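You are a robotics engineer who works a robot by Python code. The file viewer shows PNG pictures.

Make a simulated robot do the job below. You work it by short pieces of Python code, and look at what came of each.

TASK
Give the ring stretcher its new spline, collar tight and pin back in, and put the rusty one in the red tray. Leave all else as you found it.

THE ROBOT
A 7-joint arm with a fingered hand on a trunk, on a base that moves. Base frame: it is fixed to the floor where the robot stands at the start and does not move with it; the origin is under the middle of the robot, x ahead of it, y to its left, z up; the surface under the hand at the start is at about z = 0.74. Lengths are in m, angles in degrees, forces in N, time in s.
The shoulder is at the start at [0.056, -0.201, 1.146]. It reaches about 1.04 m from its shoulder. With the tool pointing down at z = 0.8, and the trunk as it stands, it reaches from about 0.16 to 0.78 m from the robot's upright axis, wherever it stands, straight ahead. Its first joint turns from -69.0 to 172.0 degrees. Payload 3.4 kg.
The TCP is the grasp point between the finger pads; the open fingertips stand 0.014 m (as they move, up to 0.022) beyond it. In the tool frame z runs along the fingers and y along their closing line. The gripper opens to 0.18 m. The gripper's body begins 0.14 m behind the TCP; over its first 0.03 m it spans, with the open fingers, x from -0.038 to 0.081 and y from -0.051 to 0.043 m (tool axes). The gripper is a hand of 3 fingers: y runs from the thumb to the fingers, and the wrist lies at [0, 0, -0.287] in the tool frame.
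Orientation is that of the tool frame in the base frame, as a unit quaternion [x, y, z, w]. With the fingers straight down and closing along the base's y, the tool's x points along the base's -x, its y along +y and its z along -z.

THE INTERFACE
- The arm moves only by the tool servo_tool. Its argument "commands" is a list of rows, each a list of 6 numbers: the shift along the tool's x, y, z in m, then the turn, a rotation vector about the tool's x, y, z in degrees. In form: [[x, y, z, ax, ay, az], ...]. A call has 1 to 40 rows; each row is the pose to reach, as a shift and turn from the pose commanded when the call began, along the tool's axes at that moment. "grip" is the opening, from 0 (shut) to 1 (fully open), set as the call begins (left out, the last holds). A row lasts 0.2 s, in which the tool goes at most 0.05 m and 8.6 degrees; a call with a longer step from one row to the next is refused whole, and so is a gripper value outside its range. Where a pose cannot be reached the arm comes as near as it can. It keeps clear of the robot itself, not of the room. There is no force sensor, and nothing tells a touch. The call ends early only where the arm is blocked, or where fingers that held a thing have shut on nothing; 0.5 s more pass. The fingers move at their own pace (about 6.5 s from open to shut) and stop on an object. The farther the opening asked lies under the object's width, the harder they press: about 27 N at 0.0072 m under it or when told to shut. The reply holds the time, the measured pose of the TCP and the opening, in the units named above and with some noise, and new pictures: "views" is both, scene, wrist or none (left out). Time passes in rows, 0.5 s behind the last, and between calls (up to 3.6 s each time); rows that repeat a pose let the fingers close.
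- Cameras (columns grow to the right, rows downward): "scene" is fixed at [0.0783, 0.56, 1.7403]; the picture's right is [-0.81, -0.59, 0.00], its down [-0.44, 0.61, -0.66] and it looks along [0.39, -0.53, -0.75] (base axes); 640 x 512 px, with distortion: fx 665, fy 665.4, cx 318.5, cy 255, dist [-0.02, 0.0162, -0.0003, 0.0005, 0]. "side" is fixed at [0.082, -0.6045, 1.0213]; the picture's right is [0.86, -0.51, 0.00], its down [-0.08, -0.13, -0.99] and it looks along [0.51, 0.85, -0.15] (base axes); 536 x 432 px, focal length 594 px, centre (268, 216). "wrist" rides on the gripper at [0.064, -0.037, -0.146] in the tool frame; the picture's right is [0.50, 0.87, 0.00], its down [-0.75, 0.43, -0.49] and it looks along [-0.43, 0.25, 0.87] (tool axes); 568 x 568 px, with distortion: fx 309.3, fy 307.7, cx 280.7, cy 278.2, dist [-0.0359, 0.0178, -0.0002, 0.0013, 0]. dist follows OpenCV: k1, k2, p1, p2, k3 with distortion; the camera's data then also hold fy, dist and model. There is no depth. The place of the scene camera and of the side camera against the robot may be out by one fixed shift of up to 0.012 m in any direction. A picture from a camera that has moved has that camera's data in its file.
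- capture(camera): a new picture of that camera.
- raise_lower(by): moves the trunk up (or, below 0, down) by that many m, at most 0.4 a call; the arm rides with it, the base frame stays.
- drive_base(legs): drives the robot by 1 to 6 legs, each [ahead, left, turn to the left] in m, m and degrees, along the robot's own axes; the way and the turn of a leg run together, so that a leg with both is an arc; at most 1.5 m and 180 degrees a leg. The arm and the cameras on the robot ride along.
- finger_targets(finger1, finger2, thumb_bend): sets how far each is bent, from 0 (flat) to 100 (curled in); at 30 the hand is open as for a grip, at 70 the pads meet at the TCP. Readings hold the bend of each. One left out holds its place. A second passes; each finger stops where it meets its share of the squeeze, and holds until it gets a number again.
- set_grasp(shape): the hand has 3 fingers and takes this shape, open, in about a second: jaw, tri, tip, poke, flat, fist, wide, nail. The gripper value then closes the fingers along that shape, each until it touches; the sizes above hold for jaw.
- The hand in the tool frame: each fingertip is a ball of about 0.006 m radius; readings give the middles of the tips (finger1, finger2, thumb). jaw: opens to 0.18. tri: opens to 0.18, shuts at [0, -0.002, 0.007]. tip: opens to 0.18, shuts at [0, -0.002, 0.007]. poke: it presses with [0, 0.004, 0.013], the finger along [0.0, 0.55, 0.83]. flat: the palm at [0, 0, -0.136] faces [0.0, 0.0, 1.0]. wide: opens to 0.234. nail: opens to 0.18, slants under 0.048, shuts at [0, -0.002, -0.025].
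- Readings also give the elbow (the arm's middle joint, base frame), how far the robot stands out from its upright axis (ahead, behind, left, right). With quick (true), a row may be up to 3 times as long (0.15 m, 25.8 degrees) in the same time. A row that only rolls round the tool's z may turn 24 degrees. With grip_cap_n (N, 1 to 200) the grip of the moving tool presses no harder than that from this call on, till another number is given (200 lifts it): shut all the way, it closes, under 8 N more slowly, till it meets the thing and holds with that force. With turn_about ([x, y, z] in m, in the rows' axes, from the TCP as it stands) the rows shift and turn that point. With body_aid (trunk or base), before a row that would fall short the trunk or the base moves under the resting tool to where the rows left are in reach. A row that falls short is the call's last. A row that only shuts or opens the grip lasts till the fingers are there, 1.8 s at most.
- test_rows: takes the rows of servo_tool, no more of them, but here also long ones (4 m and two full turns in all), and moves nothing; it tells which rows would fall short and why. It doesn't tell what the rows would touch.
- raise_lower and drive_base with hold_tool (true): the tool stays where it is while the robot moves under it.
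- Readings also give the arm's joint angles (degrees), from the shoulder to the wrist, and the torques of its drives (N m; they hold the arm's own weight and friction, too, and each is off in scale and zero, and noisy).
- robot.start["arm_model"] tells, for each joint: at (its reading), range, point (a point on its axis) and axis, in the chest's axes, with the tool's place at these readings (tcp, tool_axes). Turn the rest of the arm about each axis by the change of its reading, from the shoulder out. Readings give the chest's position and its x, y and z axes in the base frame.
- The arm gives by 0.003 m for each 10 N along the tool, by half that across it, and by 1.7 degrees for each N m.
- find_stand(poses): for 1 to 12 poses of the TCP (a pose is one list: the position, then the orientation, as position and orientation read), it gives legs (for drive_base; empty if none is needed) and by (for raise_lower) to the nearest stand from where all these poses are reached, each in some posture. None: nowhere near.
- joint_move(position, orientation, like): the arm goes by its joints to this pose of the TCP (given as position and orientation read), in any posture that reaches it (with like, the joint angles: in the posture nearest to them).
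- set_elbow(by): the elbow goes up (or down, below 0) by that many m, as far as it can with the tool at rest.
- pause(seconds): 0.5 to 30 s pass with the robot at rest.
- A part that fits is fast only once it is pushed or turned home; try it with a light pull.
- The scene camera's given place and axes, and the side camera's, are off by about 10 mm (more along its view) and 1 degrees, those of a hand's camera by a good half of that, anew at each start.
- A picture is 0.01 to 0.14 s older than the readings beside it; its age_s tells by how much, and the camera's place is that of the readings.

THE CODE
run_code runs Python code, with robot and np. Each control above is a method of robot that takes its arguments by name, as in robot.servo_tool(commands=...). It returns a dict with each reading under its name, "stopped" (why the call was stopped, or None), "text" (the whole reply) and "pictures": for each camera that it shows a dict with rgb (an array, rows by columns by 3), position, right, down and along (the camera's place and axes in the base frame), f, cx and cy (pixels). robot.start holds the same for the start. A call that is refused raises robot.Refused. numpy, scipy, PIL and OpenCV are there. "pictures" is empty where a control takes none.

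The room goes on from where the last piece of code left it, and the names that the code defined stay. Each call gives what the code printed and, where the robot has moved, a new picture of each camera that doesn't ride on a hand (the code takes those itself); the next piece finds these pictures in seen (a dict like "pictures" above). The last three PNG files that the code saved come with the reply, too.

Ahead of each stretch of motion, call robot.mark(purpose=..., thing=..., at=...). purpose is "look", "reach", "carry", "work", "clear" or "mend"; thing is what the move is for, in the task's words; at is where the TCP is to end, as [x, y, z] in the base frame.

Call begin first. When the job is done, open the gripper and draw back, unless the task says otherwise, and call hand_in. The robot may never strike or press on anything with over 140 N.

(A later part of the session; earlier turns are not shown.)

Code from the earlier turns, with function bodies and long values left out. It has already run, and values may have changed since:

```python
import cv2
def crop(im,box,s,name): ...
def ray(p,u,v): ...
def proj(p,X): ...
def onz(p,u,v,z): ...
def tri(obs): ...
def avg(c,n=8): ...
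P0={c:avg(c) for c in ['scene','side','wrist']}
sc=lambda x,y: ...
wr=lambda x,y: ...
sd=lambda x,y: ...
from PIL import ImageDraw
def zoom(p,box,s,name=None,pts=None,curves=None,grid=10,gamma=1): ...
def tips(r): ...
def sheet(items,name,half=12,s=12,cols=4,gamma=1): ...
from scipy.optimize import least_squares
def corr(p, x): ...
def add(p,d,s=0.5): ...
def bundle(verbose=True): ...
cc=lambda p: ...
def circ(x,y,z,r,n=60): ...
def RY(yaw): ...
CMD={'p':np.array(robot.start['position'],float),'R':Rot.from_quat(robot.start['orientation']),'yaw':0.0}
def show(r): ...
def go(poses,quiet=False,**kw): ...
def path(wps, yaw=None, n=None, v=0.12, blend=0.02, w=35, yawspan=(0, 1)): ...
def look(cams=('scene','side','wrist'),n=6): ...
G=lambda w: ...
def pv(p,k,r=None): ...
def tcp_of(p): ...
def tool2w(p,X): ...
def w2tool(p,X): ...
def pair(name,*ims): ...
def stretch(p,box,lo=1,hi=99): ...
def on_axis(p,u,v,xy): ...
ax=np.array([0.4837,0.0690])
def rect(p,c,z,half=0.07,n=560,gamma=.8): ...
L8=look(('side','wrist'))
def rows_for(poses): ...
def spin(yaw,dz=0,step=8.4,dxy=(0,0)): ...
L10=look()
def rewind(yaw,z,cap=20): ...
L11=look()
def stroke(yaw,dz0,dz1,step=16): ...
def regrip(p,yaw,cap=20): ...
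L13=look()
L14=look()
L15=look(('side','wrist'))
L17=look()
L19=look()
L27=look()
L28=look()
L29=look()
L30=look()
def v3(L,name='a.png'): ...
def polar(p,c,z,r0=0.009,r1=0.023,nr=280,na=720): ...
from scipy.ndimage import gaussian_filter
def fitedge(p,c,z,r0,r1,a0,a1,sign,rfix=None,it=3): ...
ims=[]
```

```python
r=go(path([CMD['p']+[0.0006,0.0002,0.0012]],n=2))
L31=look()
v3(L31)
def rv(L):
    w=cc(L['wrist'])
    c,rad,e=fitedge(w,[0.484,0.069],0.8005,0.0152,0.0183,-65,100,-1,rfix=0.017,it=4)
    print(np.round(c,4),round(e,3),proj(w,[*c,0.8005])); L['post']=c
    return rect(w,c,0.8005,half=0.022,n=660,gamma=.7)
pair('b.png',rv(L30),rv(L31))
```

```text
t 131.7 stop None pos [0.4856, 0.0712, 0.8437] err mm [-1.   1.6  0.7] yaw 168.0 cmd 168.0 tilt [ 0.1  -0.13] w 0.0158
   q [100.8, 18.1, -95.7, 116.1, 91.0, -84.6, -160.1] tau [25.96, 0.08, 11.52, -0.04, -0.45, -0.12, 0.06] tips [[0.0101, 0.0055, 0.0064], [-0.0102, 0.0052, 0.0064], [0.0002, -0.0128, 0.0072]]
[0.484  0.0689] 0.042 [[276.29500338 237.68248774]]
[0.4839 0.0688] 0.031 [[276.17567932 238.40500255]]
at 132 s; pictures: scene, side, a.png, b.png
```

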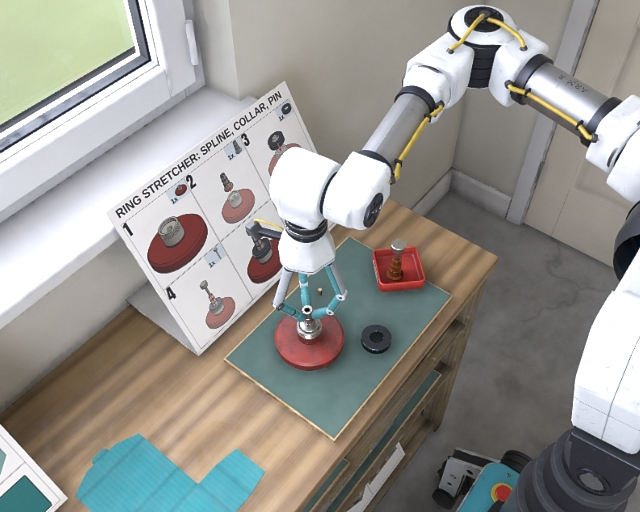

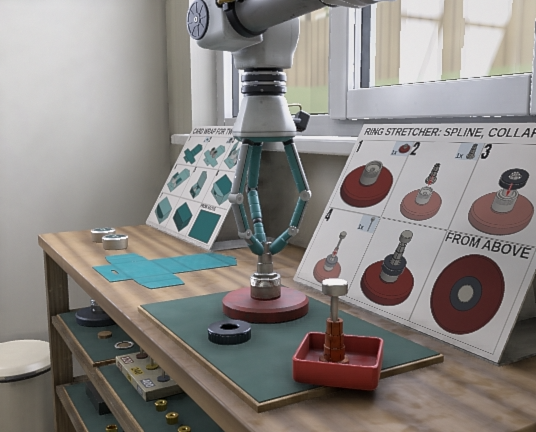

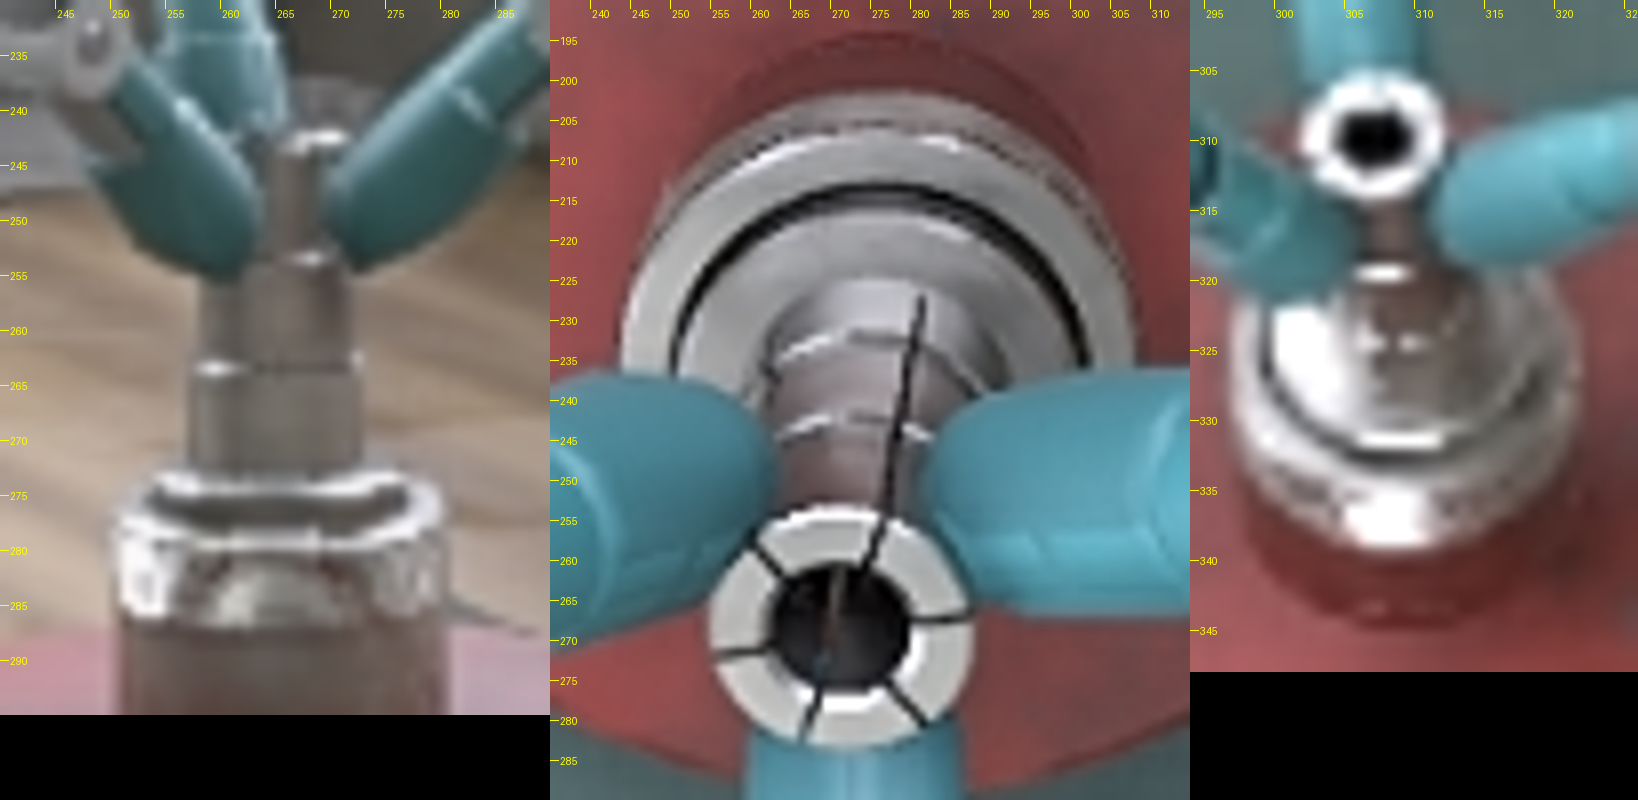

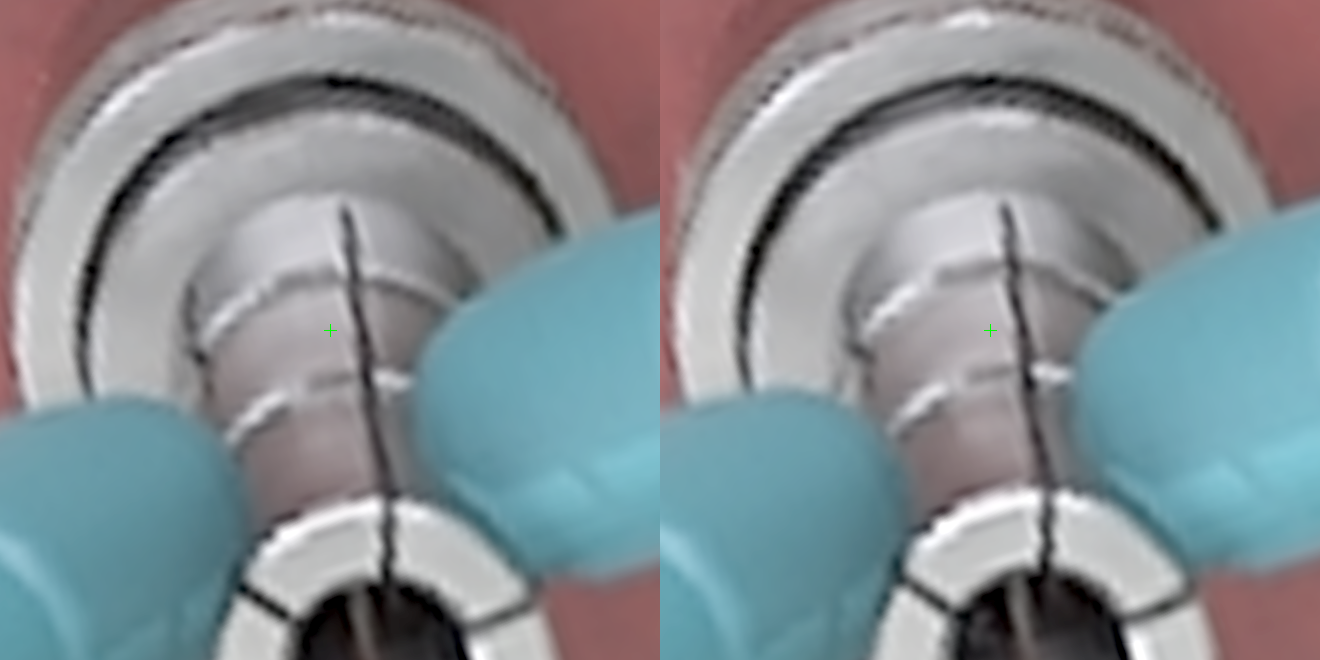

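```python
for n,L,uv,z in [('17',L17,(274.3,265.8),0.844),('27',L27,(273.5,269.2),0.8536),('28',L28,(273.5,269.2),0.8496),('29',L29,(271.5,268.6),0.848),('30',L30,(271.3,268.5),0.848),('31',L31,(271.2,268.3),0.848)]:
    w=cc(L['wrist']); print(n,np.round((onz(w,*uv,z)[:2]-L['post'])*1e3,1),np.round((tcp_of(L['wrist'])[0][:2]-L['post'])*1e3,1),tcp_of(L['wrist'])[0][2])
b=(246,236,284,290)
pair('a.png',*[zoom(cc(L['side']),b,13,gamma=1.2,grid=5) for L in (L17,L28,L31)])
b=(294,312,324,342)
pair('b.png',*[zoom(cc(L['scene']),b,16,gamma=1.5,grid=5) for L in (L17,L28,L31)])
```

```text
17 [0.5 0.5] [-1.6 -0. ] 0.8414566708113762
27 [1.6 1.1] [0.9 0.6] 0.8498768405470247
28 [ 1.  -0.3] [-0. -1.] 0.8452499122581275
29 [2.4 1.8] [ 0.3 -0.2] 0.8415710395674892
30 [1.6 2.7] [0.2 0.8] 0.8429822024187135
31 [2.2 2.9] [0.6 0.9] 0.8427833601538854
at 132 s; pictures: a.png, b.png
```

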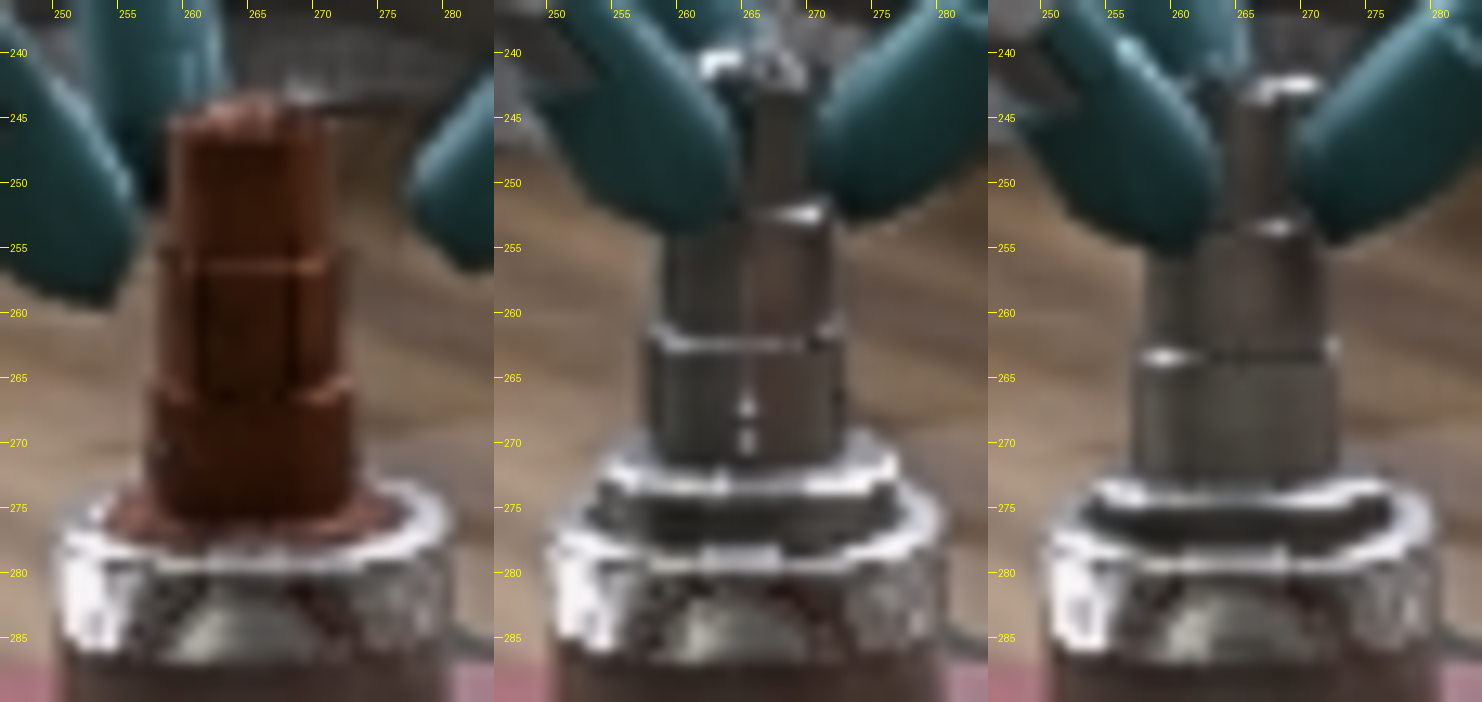

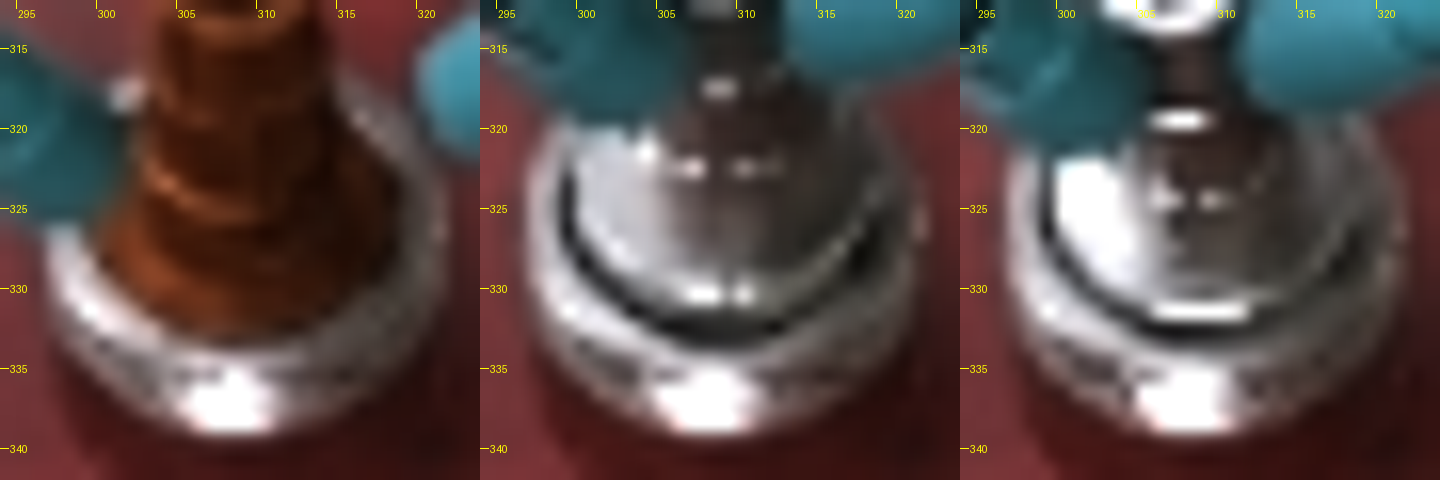

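```python
c=CMD['p']
r=go([(c+d,168) for d in np.array([[-0.1,-0.1,-0.8],[-0.4,-0.5,-1.8],[-0.8,-1.1,-3.0],[-1.1,-1.5,-4.0],[-1.2,-1.6,-4.5]])*1e-3])
L32=look()
v3(L32)
pair('b.png',rv(L31),rv(L32))
```

```text
t 133.5 stop None pos [0.4838, 0.0687, 0.8397] err mm [-1.6  0.7  1.2] yaw 168.0 cmd 168 tilt [ 0.1  -0.13] w 0.0156
   q [100.5, 18.3, -95.9, 116.4, 90.6, -84.5, -160.1] tau [26.78, -0.2, 12.32, -0.2, -0.7, 0.0, 0.19] tips [[0.0098, 0.0055, 0.0056], [-0.0102, 0.0052, 0.0064], [0.0002, -0.0128, 0.0072]]
[0.4839 0.0688] 0.031 [[276.17567932 238.40500255]]
[0.483  0.0683] 0.074 [[273.97778906 238.74866651]]
at 134 s; pictures: scene, side, a.png, b.png
```

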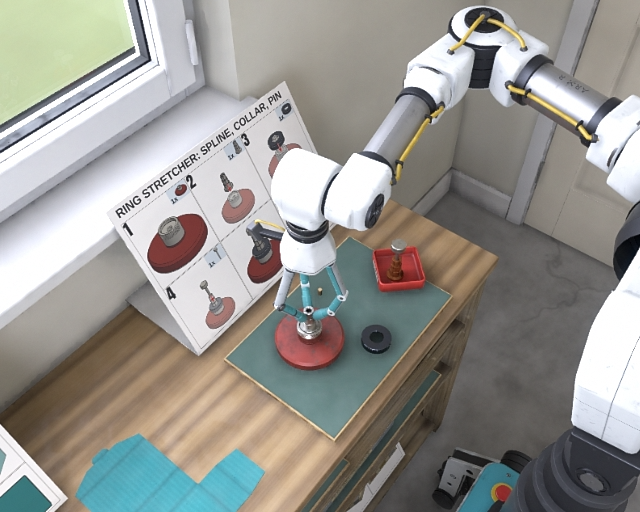

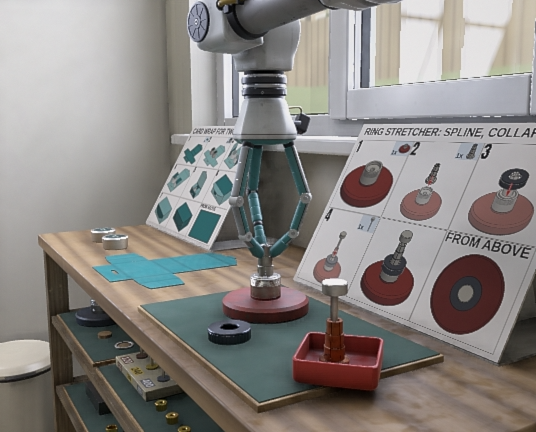

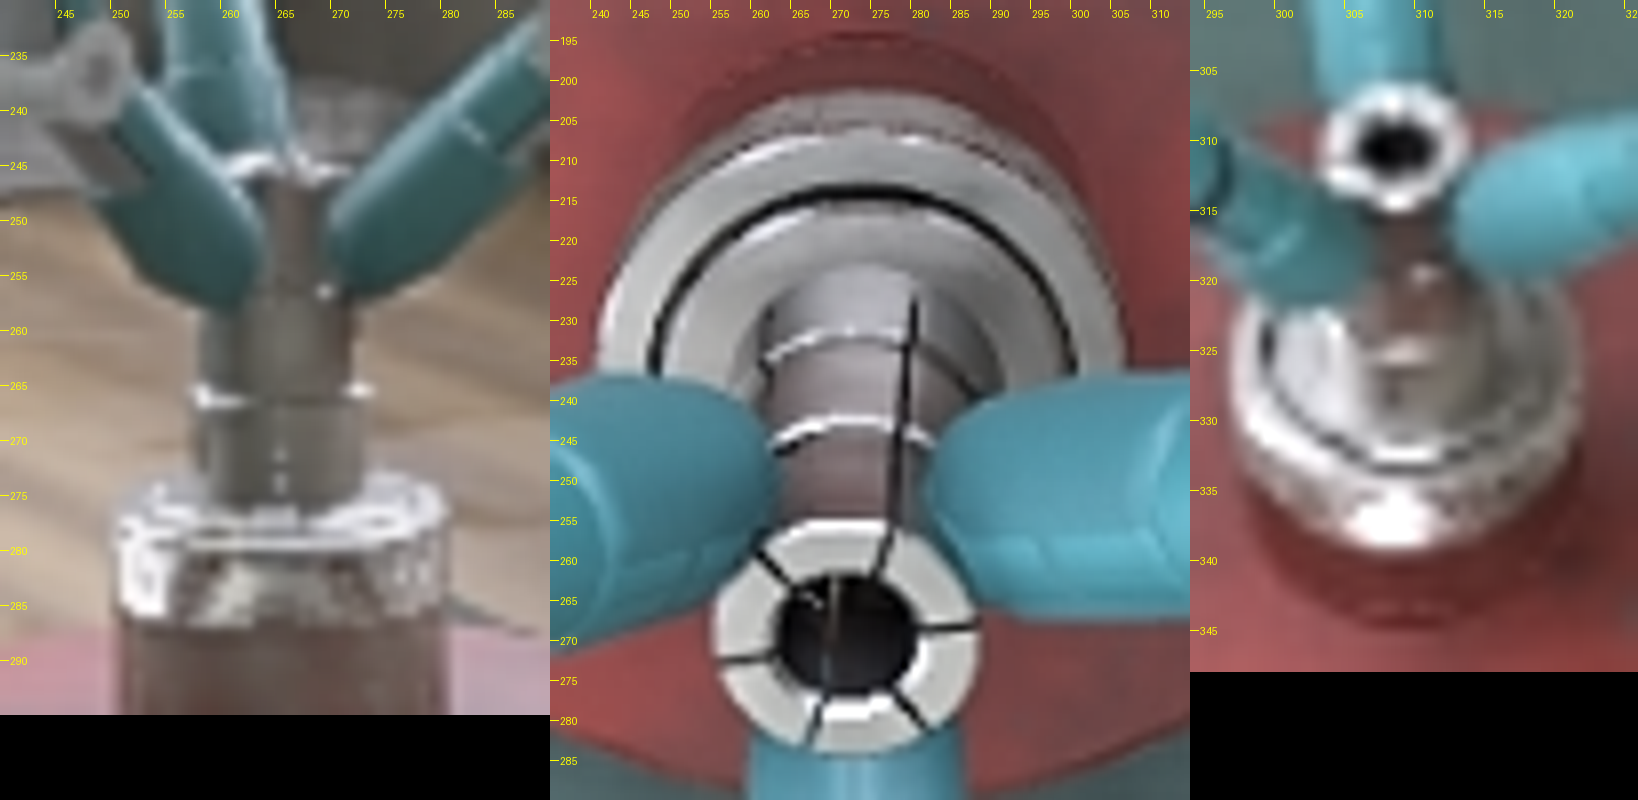

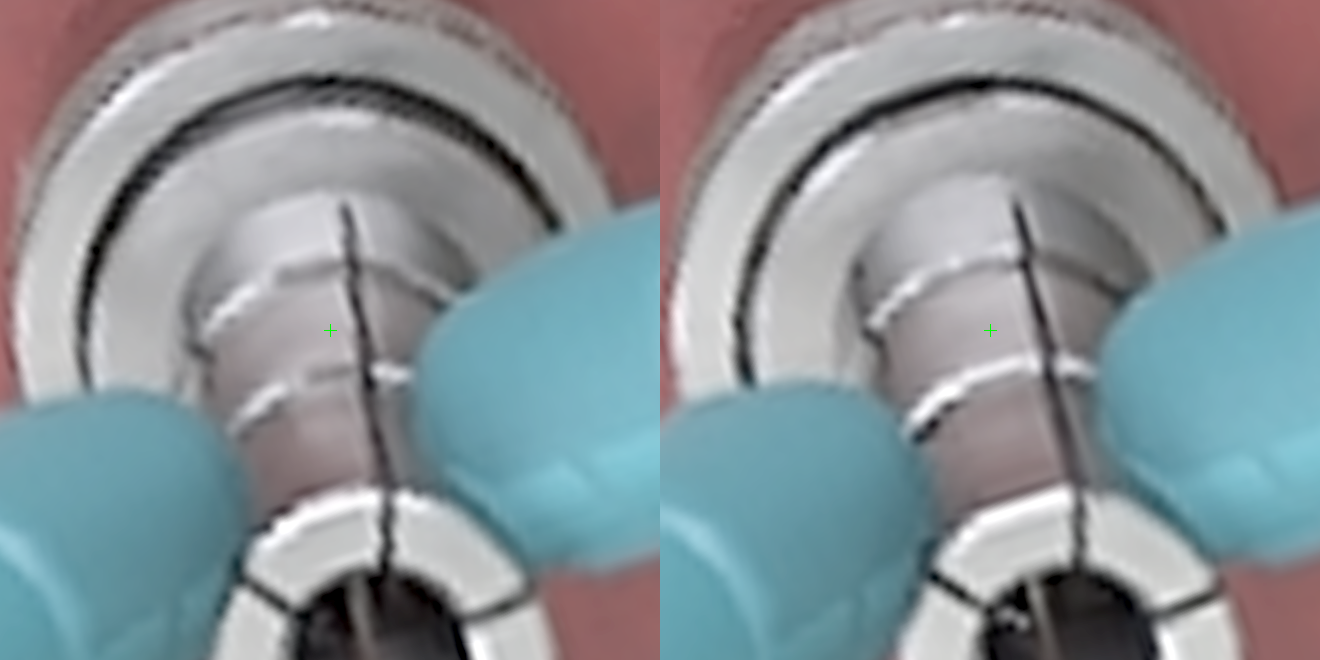

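```python
c=CMD['p'].copy()
robot.mark(purpose='clear',thing='new spline',at=[float(v) for v in c+[0,0,0.035]])
r=go([(c,168)],grip=G(0.032),quiet=True)
robot.mark(purpose='reach',thing='collar',at=[0.3915,0.001,0.765])
r=go(path([c+[0,0,0.05],[0.392,0,0.86],[0.392,0,0.7638]],v=0.13,blend=0.03),grip=G(0.068))
L33=look()
pair('a.png',zoom(cc(L33['side']),(185,230,305,360),6,gamma=.7),zoom(cc(L33['wrist']),(205,195,345,335),5.5,gamma=.8))
```

```text
t 137.8 stop None pos [0.3919, 0.0016, 0.7634] err mm [-0.1  1.6 -0.4] yaw 168.0 cmd 168.0 tilt [ 0.1  -0.13] w 0.0684
   q [93.7, 28.5, -104.7, 135.7, 76.1, -81.2, -149.2] tau [22.75, 0.56, 10.42, 1.96, -0.78, 0.02, 0.07] tips [[0.0336, 0.0205, 0.0073], [-0.0349, 0.0195, 0.0071], [-0.0004, -0.0413, 0.0066]]
at 138 s; pictures: scene, side, a.png
```

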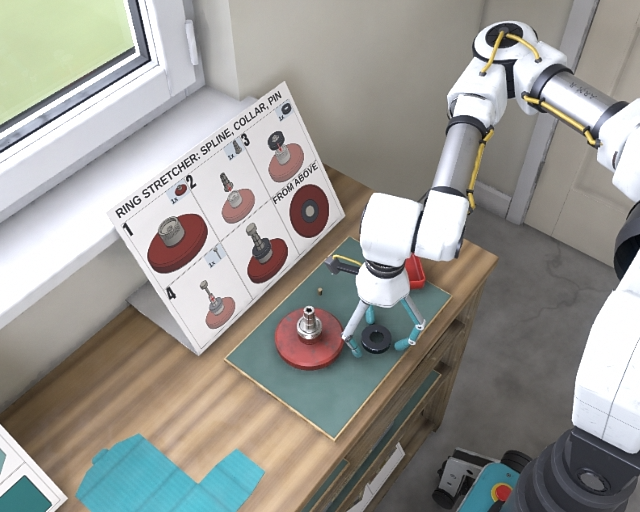

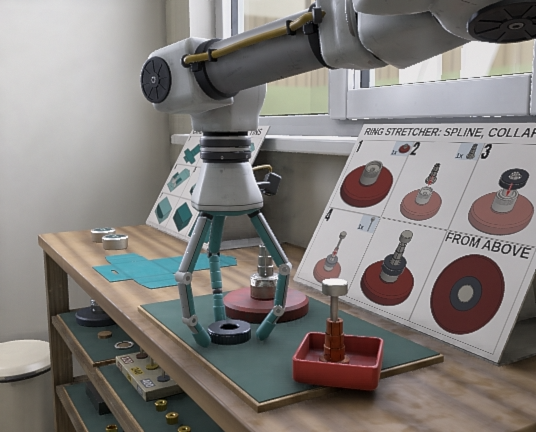

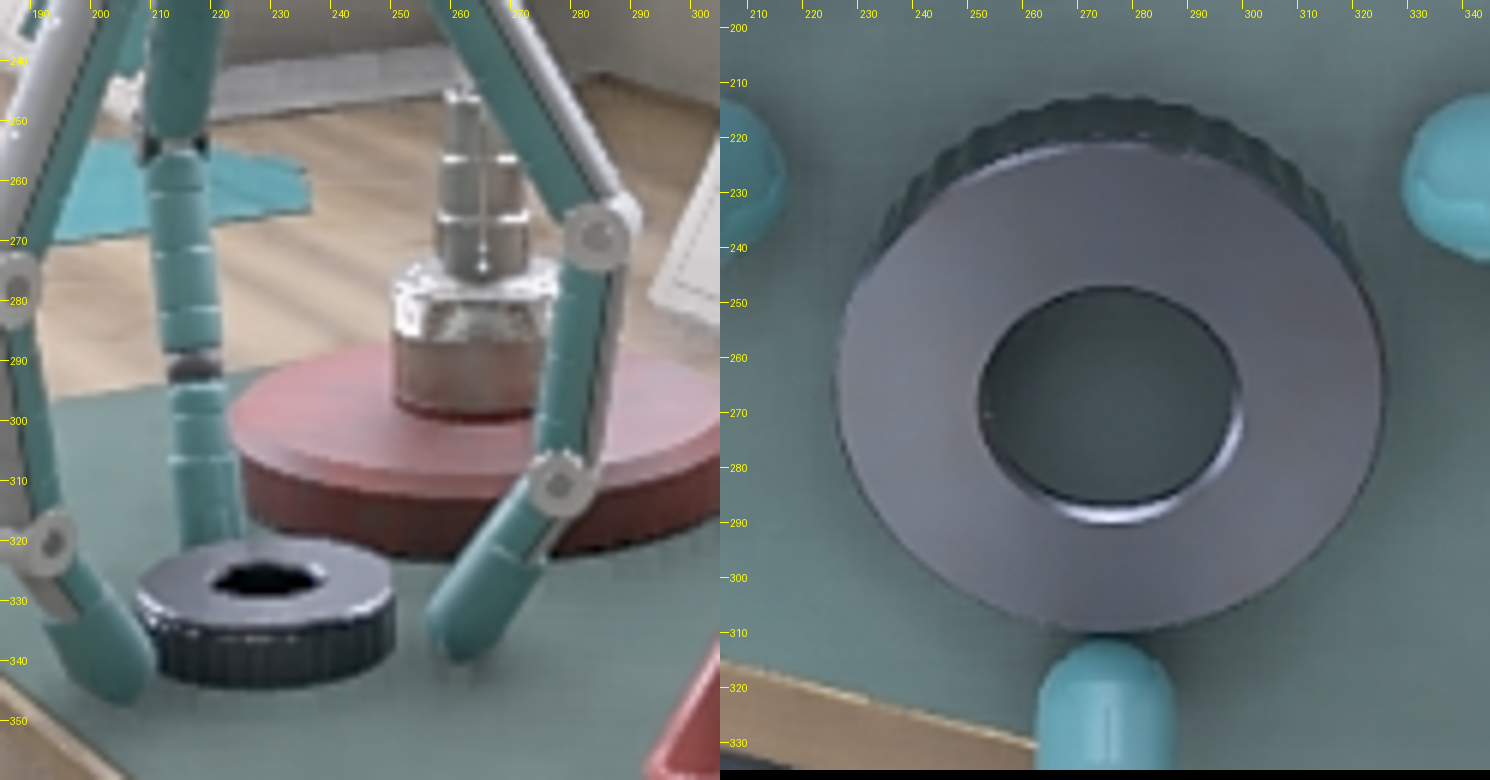

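```python
p=CMD['p']+[-0.0003,-0.0002,0.0008]
r=go([(p,168)]*5,grip=0,grip_cap_n=20)
assert 0.045<r['grip_width']<0.053
robot.mark(purpose='carry',thing='collar',at=[float(ax[0]),float(ax[1]),0.81])
t=[0.4849,0.0686]
r=go(path([p+[0,0,0.095],[t[0],t[1],0.893],[t[0],t[1],0.8172]],yaw=172,v=0.10,blend=0.028,yawspan=(0.2,0.6)))
L34=look()
def v4(L,name):
    pair(name,zoom(cc(L['side']),(238,238,292,303),10,gamma=.7,grid=5),zoom(cc(L['wrist']),(220,195,330,330),5,gamma=.8),zoom(cc(L['scene']),(288,300,330,350),12,grid=5,gamma=.8))
v4(L34,'a.png');
pair('b.png',zoom(cc(L15['side']),(238,238,292,303),10,gamma=.7,grid=5),zoom(cc(L15['wrist']),(220,195,330,330),5,gamma=.8))
```

```text
t 140.1 stop None pos [0.3914, 0.0007, 0.7647] err mm [-0.3  0.9  0.1] yaw 168.0 cmd 168 tilt [ 0.1  -0.13] w 0.0484
   q [93.8, 28.6, -104.6, 135.9, 76.2, -81.2, -149.1] tau [23.34, 0.18, 11.14, 2.19, -0.88, -0.02, 0.13] tips [[0.0253, 0.016, 0.007], [-0.0237, 0.015, 0.0071], [-0.0001, -0.0283, 0.0059]]
t 144.4 stop None pos [0.4844, 0.0698, 0.8197] err mm [-0.5  1.2  2.5] yaw 171.9 cmd 172.0 tilt [ 0.34 -0.02] w 0.0484
   q [98.5, 18.1, -97.6, 116.2, 87.8, -83.2, -163.6] tau [26.51, 0.24, 12.45, 0.02, -1.0, 0.07, 0.12] tips [[0.0253, 0.016, 0.007], [-0.024, 0.0146, 0.0058], [-0.0001, -0.0283, 0.0059]]
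at 144 s; pictures: scene, side, a.png, b.png
```

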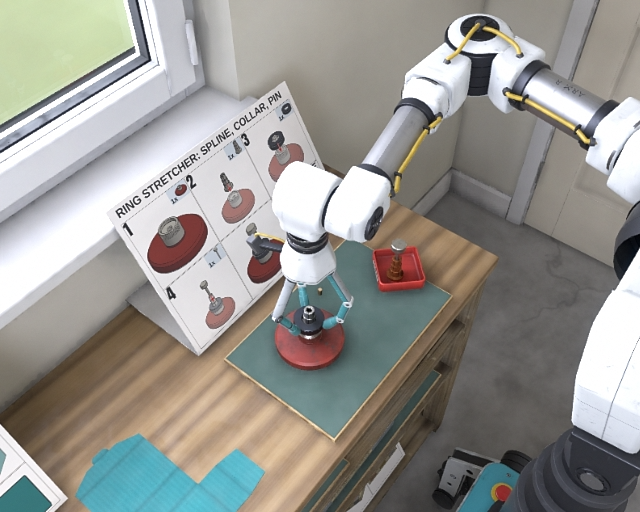

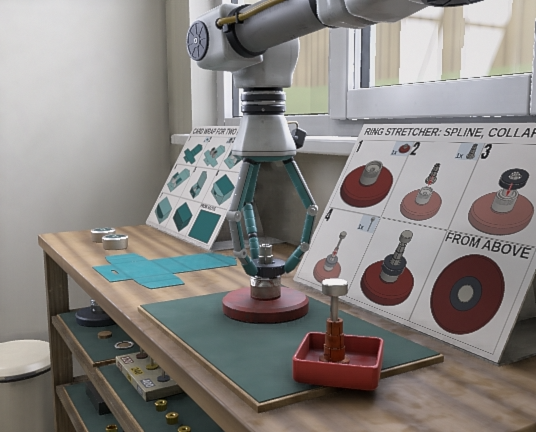

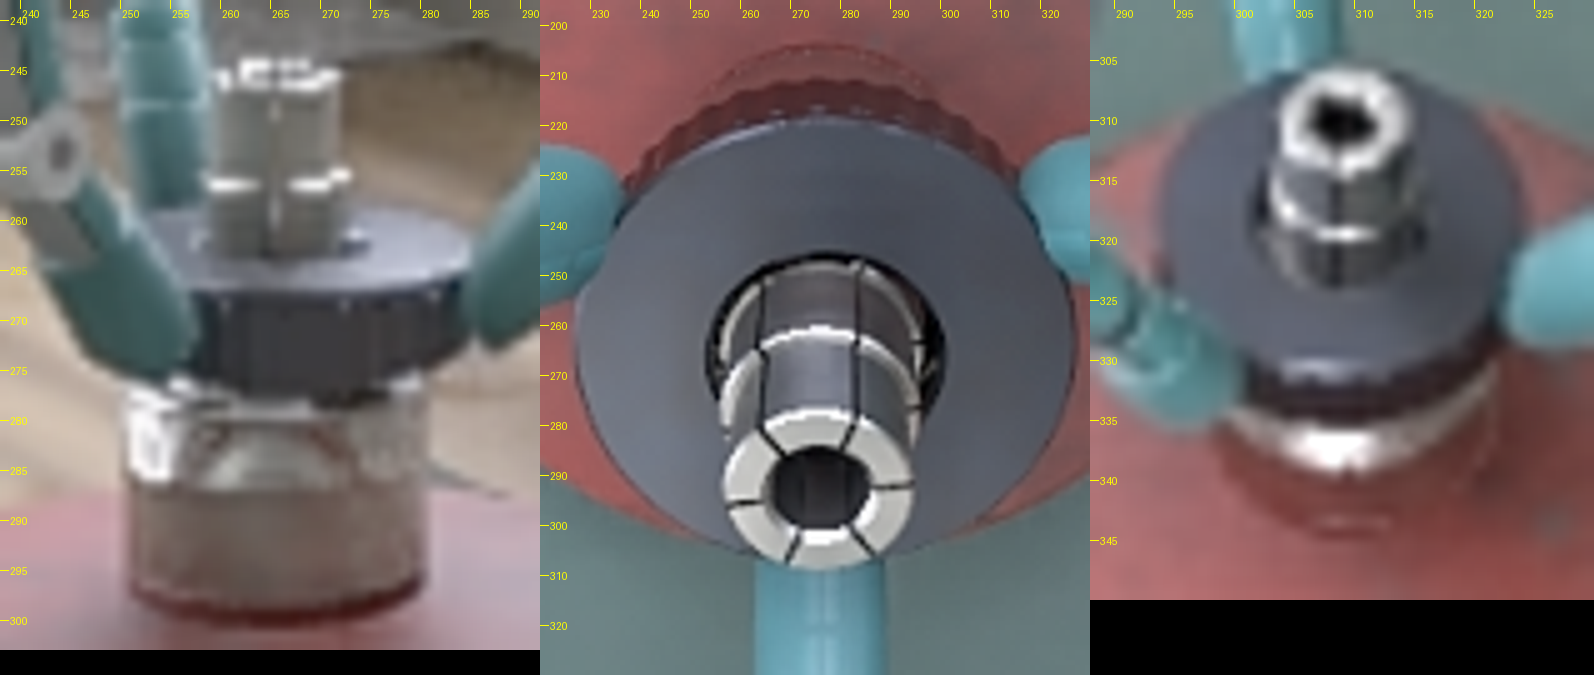

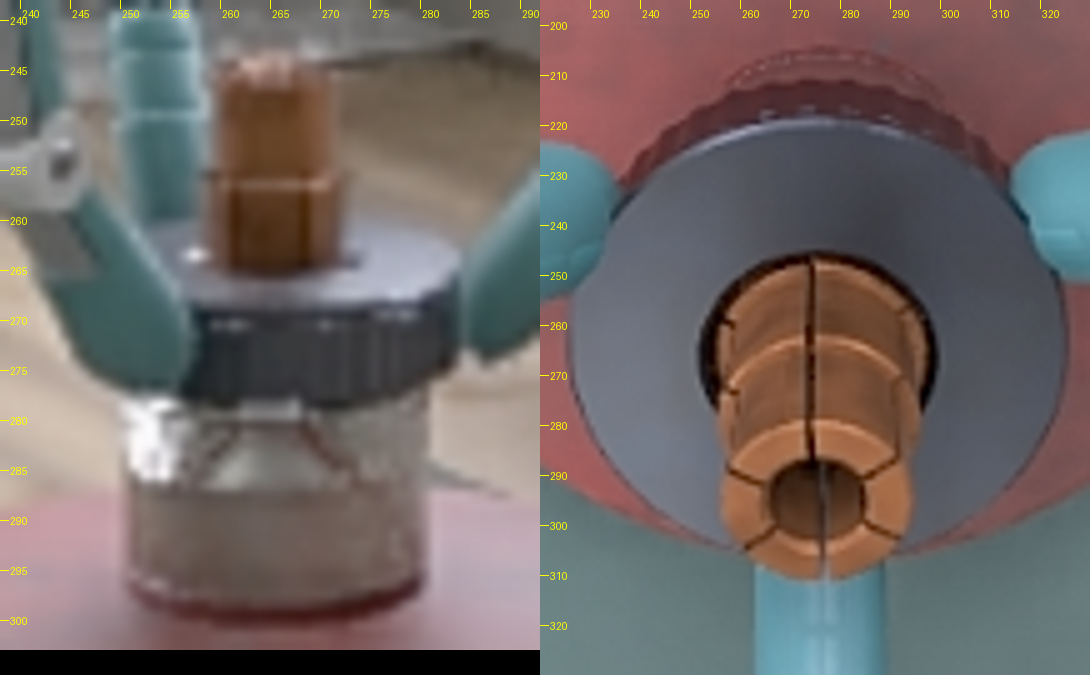

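```python
c=CMD['p']
r=go(path([c+[-0.0004,0.0005,-0.003],c+[-0.0004,0.0005,-0.0107]],n=6,blend=0.002))
L35=look()
v4(L35,'a.png');v4(L13,'b.png')
```

```text
t 145.7 stop None pos [0.4832, 0.0718, 0.8089] err mm [-1.3  2.7  2.4] yaw 172.0 cmd 172.0 tilt [ 0.34 -0.02] w 0.0486
   q [97.6, 17.9, -98.4, 116.1, 86.6, -82.7, -163.5] tau [26.51, 0.6, 12.01, -0.35, -1.31, -0.02, 0.04] tips [[0.0262, 0.0156, 0.0058], [-0.024, 0.0146, 0.0058], [-0.0001, -0.0283, 0.0059]]
at 146 s; pictures: scene, side, a.png, b.png
```

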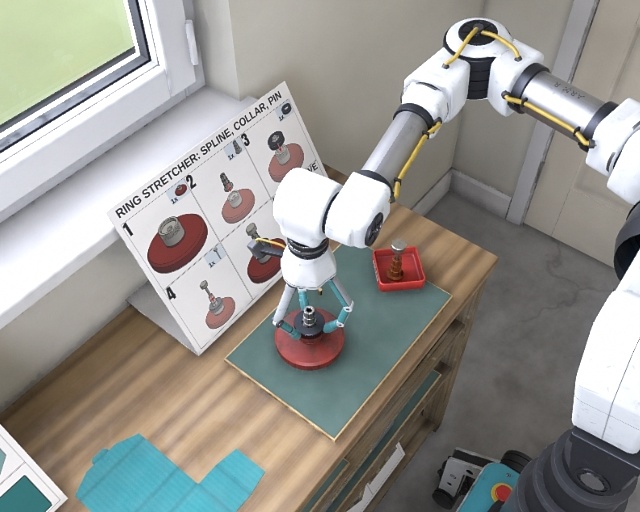

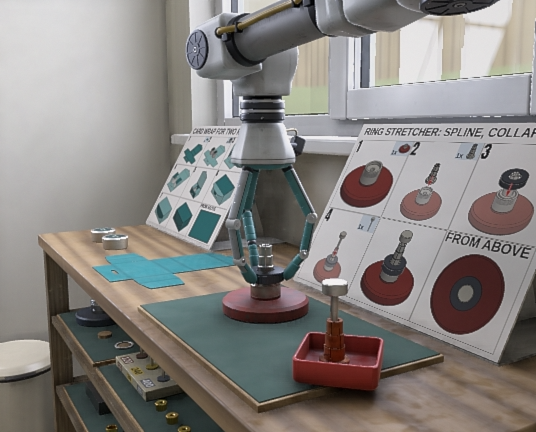

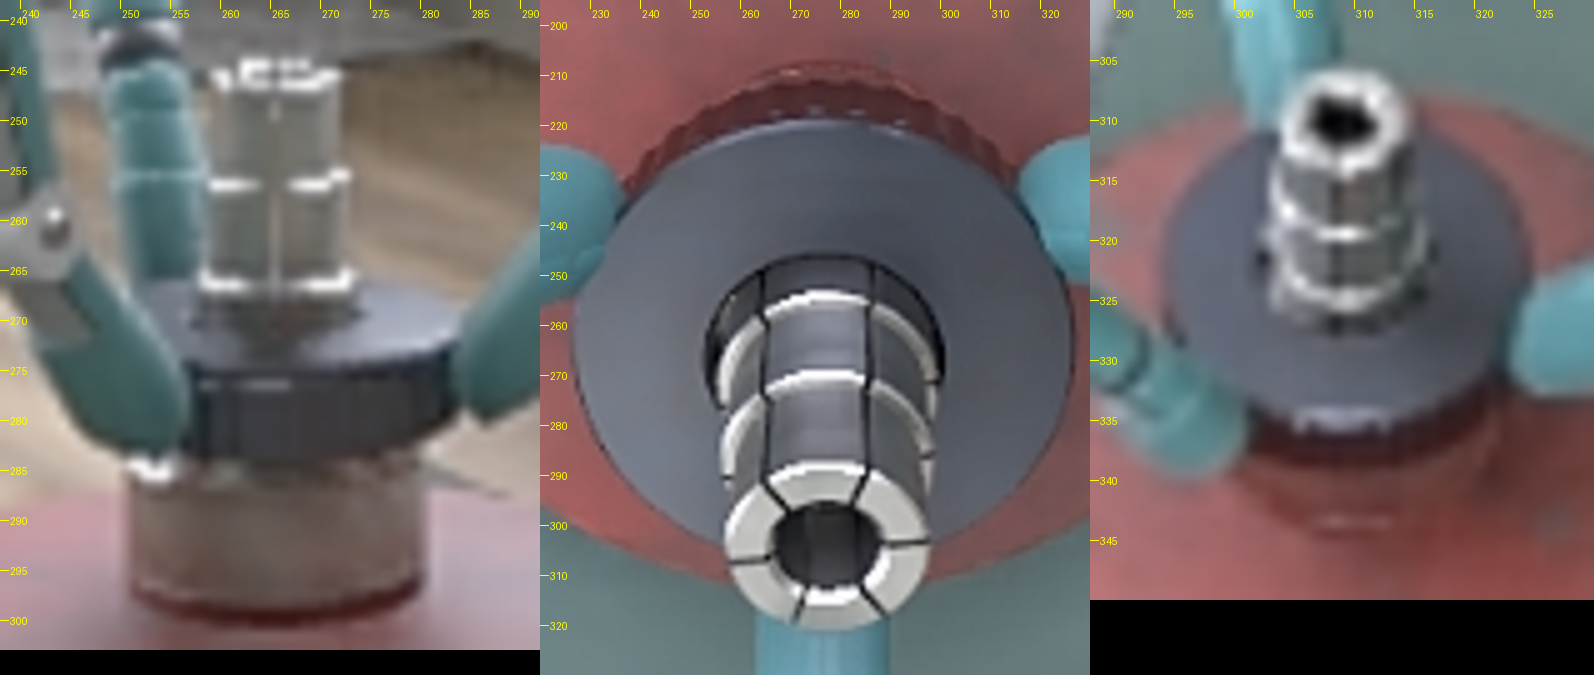

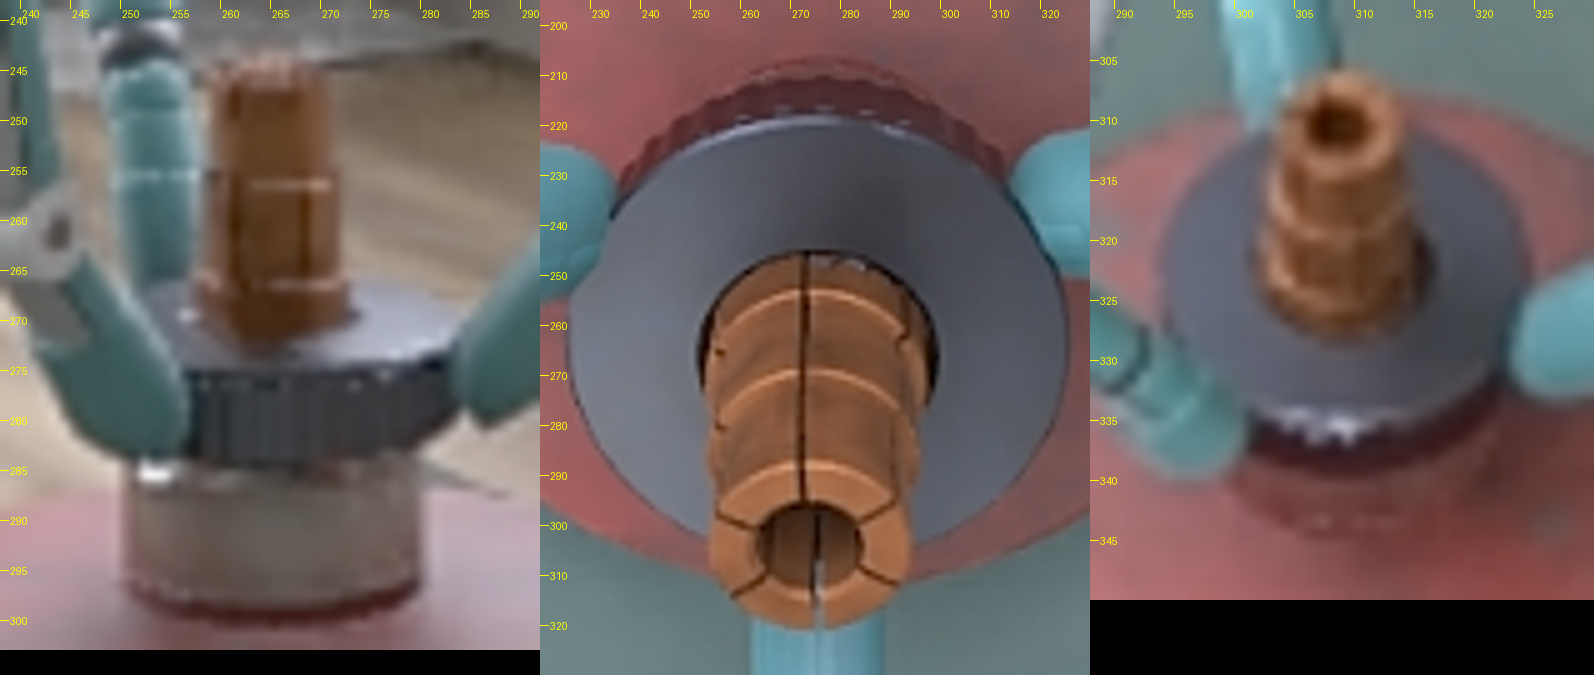

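```python
robot.mark(purpose='work',thing='collar',at=[float(ax[0]),float(ax[1]),0.805])
r=go(stroke(-156,-0.0016,-0.0006,step=13)); TIN=328
L36=look()
v4(L36,'a.png')
pair('b.png',zoom(cc(L8['side']),(238,238,292,303),10,gamma=.7,grid=5),zoom(cc(L8['wrist']),(220,195,330,330),5,gamma=.8),rect(cc(L36['wrist']),ax,0.769))
def edges(L,cols):
    g=L['side']['rgb'].astype(float).mean(2); out=[]
    for u in cols:
        pr=gaussian_filter(cv2.resize(g[262:294,u-1:u+2].mean(1)[:,None],(1,320),interpolation=cv2.INTER_CUBIC)[:,0],5,order=1)
        a=pr[60:190].argmin()+60; b=pr[a+50:a+130].argmax()+a+50
        out.append((round(262+(a+.5)/10,1),round(262+(b+.5)/10,1)))
    return np.array(out).ravel()
for n,L in [('0',P0),('8',L8),('10',L10),('11',L11),('13',L13),('14',L14),('35',L35),('36',L36)]: print(n,edges(L,[255,265,273,276]))
```

```text
t 151.9 stop None pos [0.4837, 0.0707, 0.807] err mm [-0.8  1.6  2.7] yaw -155.8 cmd -156 tilt [0. 0.] w 0.0484
   q [88.9, 18.3, -89.9, 115.6, 82.0, -91.3, 163.1] tau [23.81, -0.85, 11.56, 1.68, -0.84, 0.79, 0.19] tips [[0.0262, 0.0156, 0.0058], [-0.024, 0.0146, 0.0058], [-0.0012, -0.0293, 0.0075]]
0 [277.  287.  278.  288.  277.2 287.  277.  286.6]
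8 [277.  287.  270.  275.4 277.2 287.  277.  286.6]
10 [276.8 286.  277.  287.  276.2 286.  276.  285.6]
11 [275.8 284.6 275.8 286.2 275.4 285.2 275.2 286. ]
13 [270.2 283.2 275.4 285.2 274.2 284.  274.  283. ]
14 [272.6 281.8 272.4 283.  272.2 282.  272.2 281.8]
35 [274.  284.  277.2 287.  274.2 284.  273.8 283.2]
36 [275.  284.4 268.  277.6 275.  284.8 275.  284. ]
at 152 s; pictures: scene, side, a.png, b.png
```

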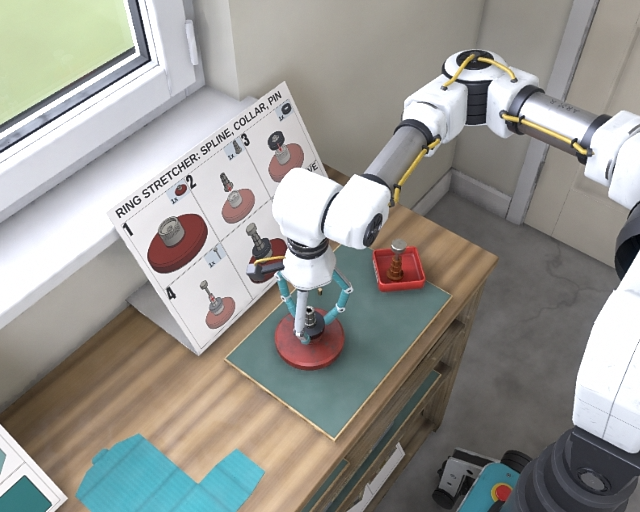

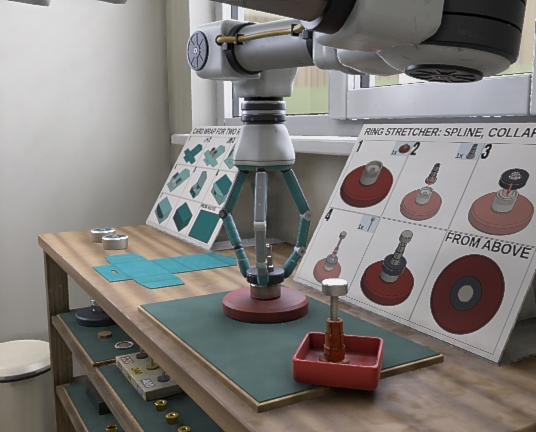

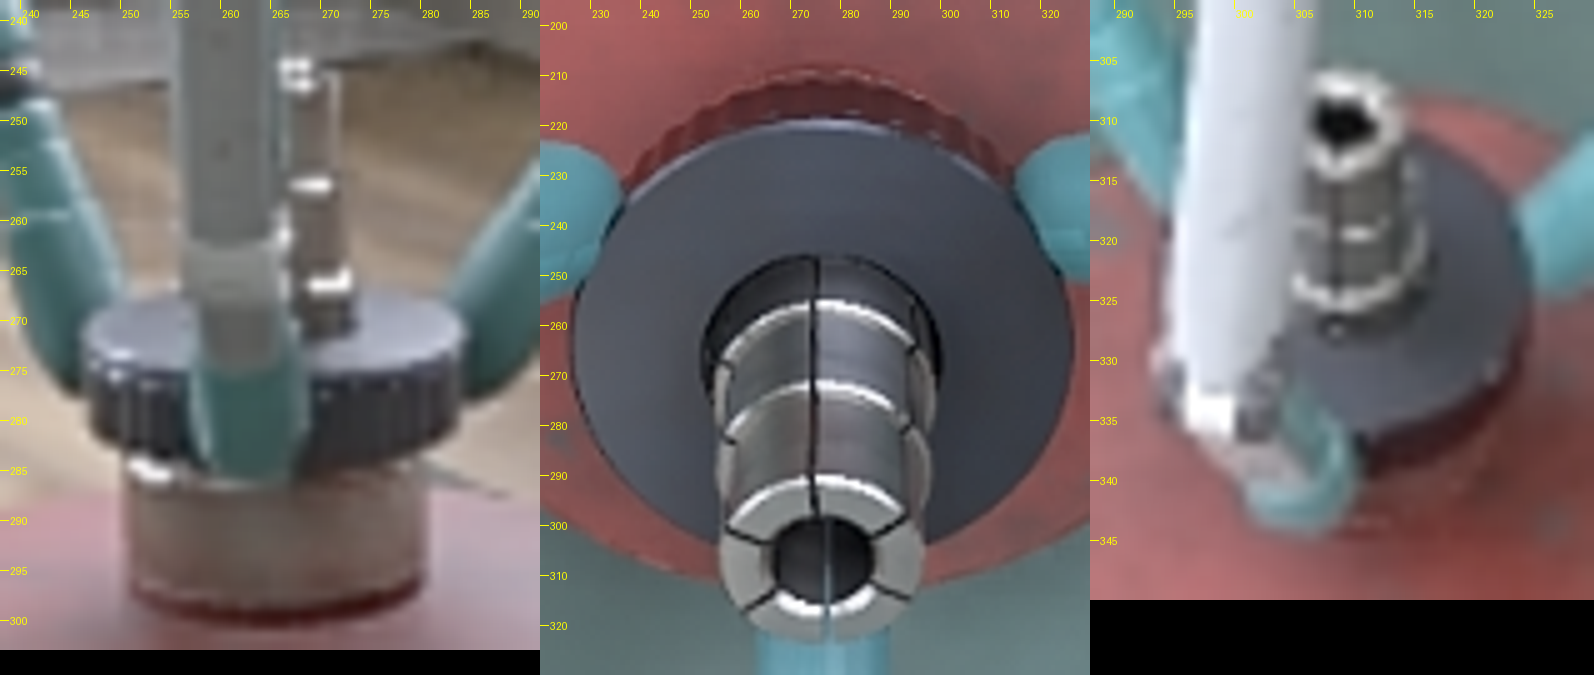

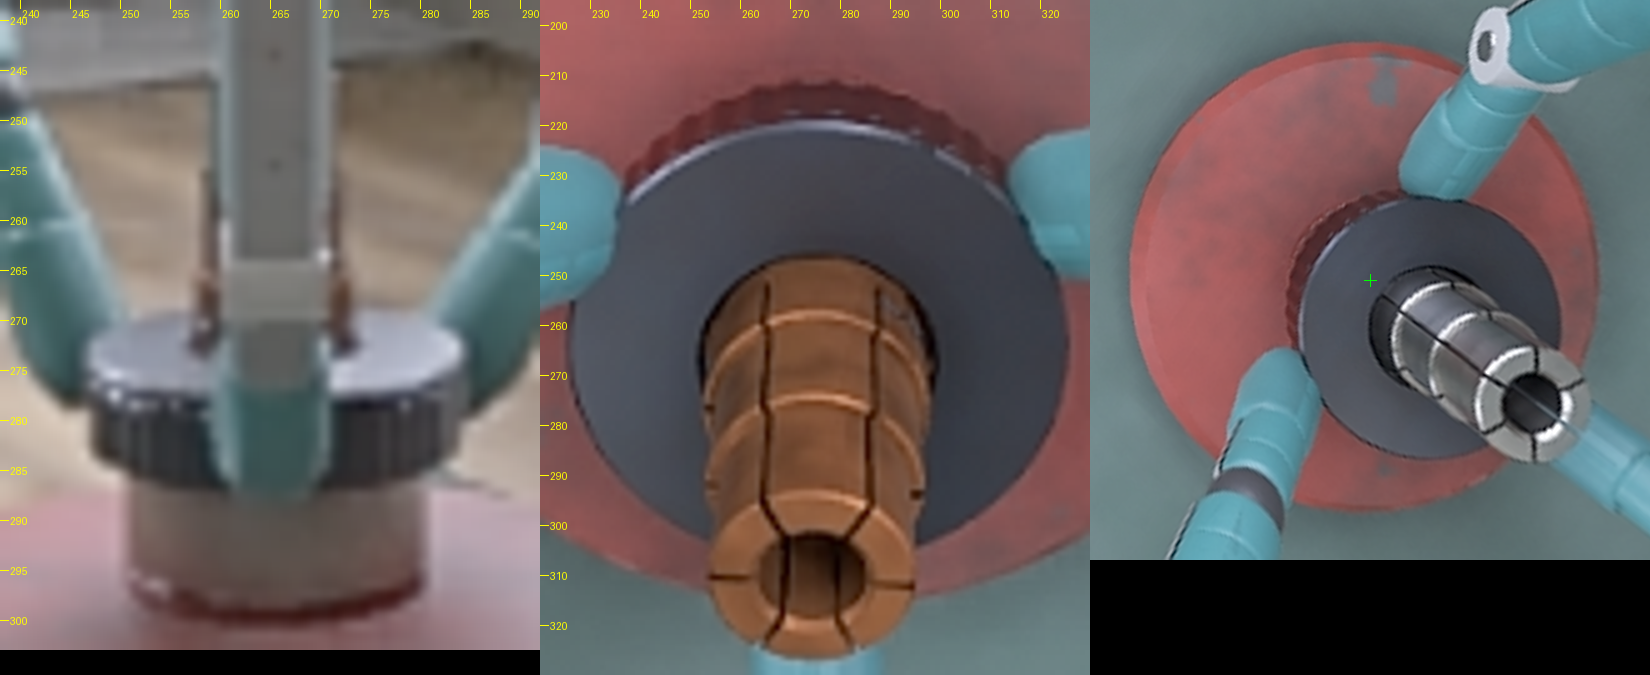

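```python
regrip(np.array([0.4847,0.0687,0.8055]),172)
r=go(stroke(-156,-0.0008,-0.0006)); TIN+=328
L37=look()
v4(L37,'a.png'); print(edges(L37,[255,265,273,276]))
pair('b.png',rect(cc(L36['wrist']),ax,0.769),rect(cc(L37['wrist']),ax,0.769))
```

```text
t 159.2 stop None pos [0.4841, 0.0703, 0.806] err mm [-0.6  1.6  0.5] yaw 172.1 cmd 172 tilt [-0.12 -0.11] w 0.0472
   q [97.5, 17.9, -98.5, 115.7, 86.8, -82.4, -164.0] tau [28.19, 1.47, 12.8, 1.16, -0.65, -0.47, 0.11] tips [[0.0258, 0.0154, 0.0063], [-0.0249, 0.0147, 0.0067], [-0.0004, -0.0279, 0.0056]]
t 164.6 stop None pos [0.4841, 0.0712, 0.8051] err mm [-0.6  2.5  1. ] yaw -156.1 cmd -156 tilt [0. 0.] w 0.0466
   q [89.3, 18.5, -90.6, 115.8, 82.0, -90.5, 163.5] tau [28.63, 1.16, 14.23, 1.18, -1.58, -0.37, 0.21] tips [[0.0258, 0.0154, 0.0063], [-0.0245, 0.0154, 0.0066], [-0.0004, -0.0279, 0.0056]]
[275.8 284.8 270.4 282.  276.  286.4 276.  285.8]
at 165 s; pictures: scene, side, a.png, b.png
```

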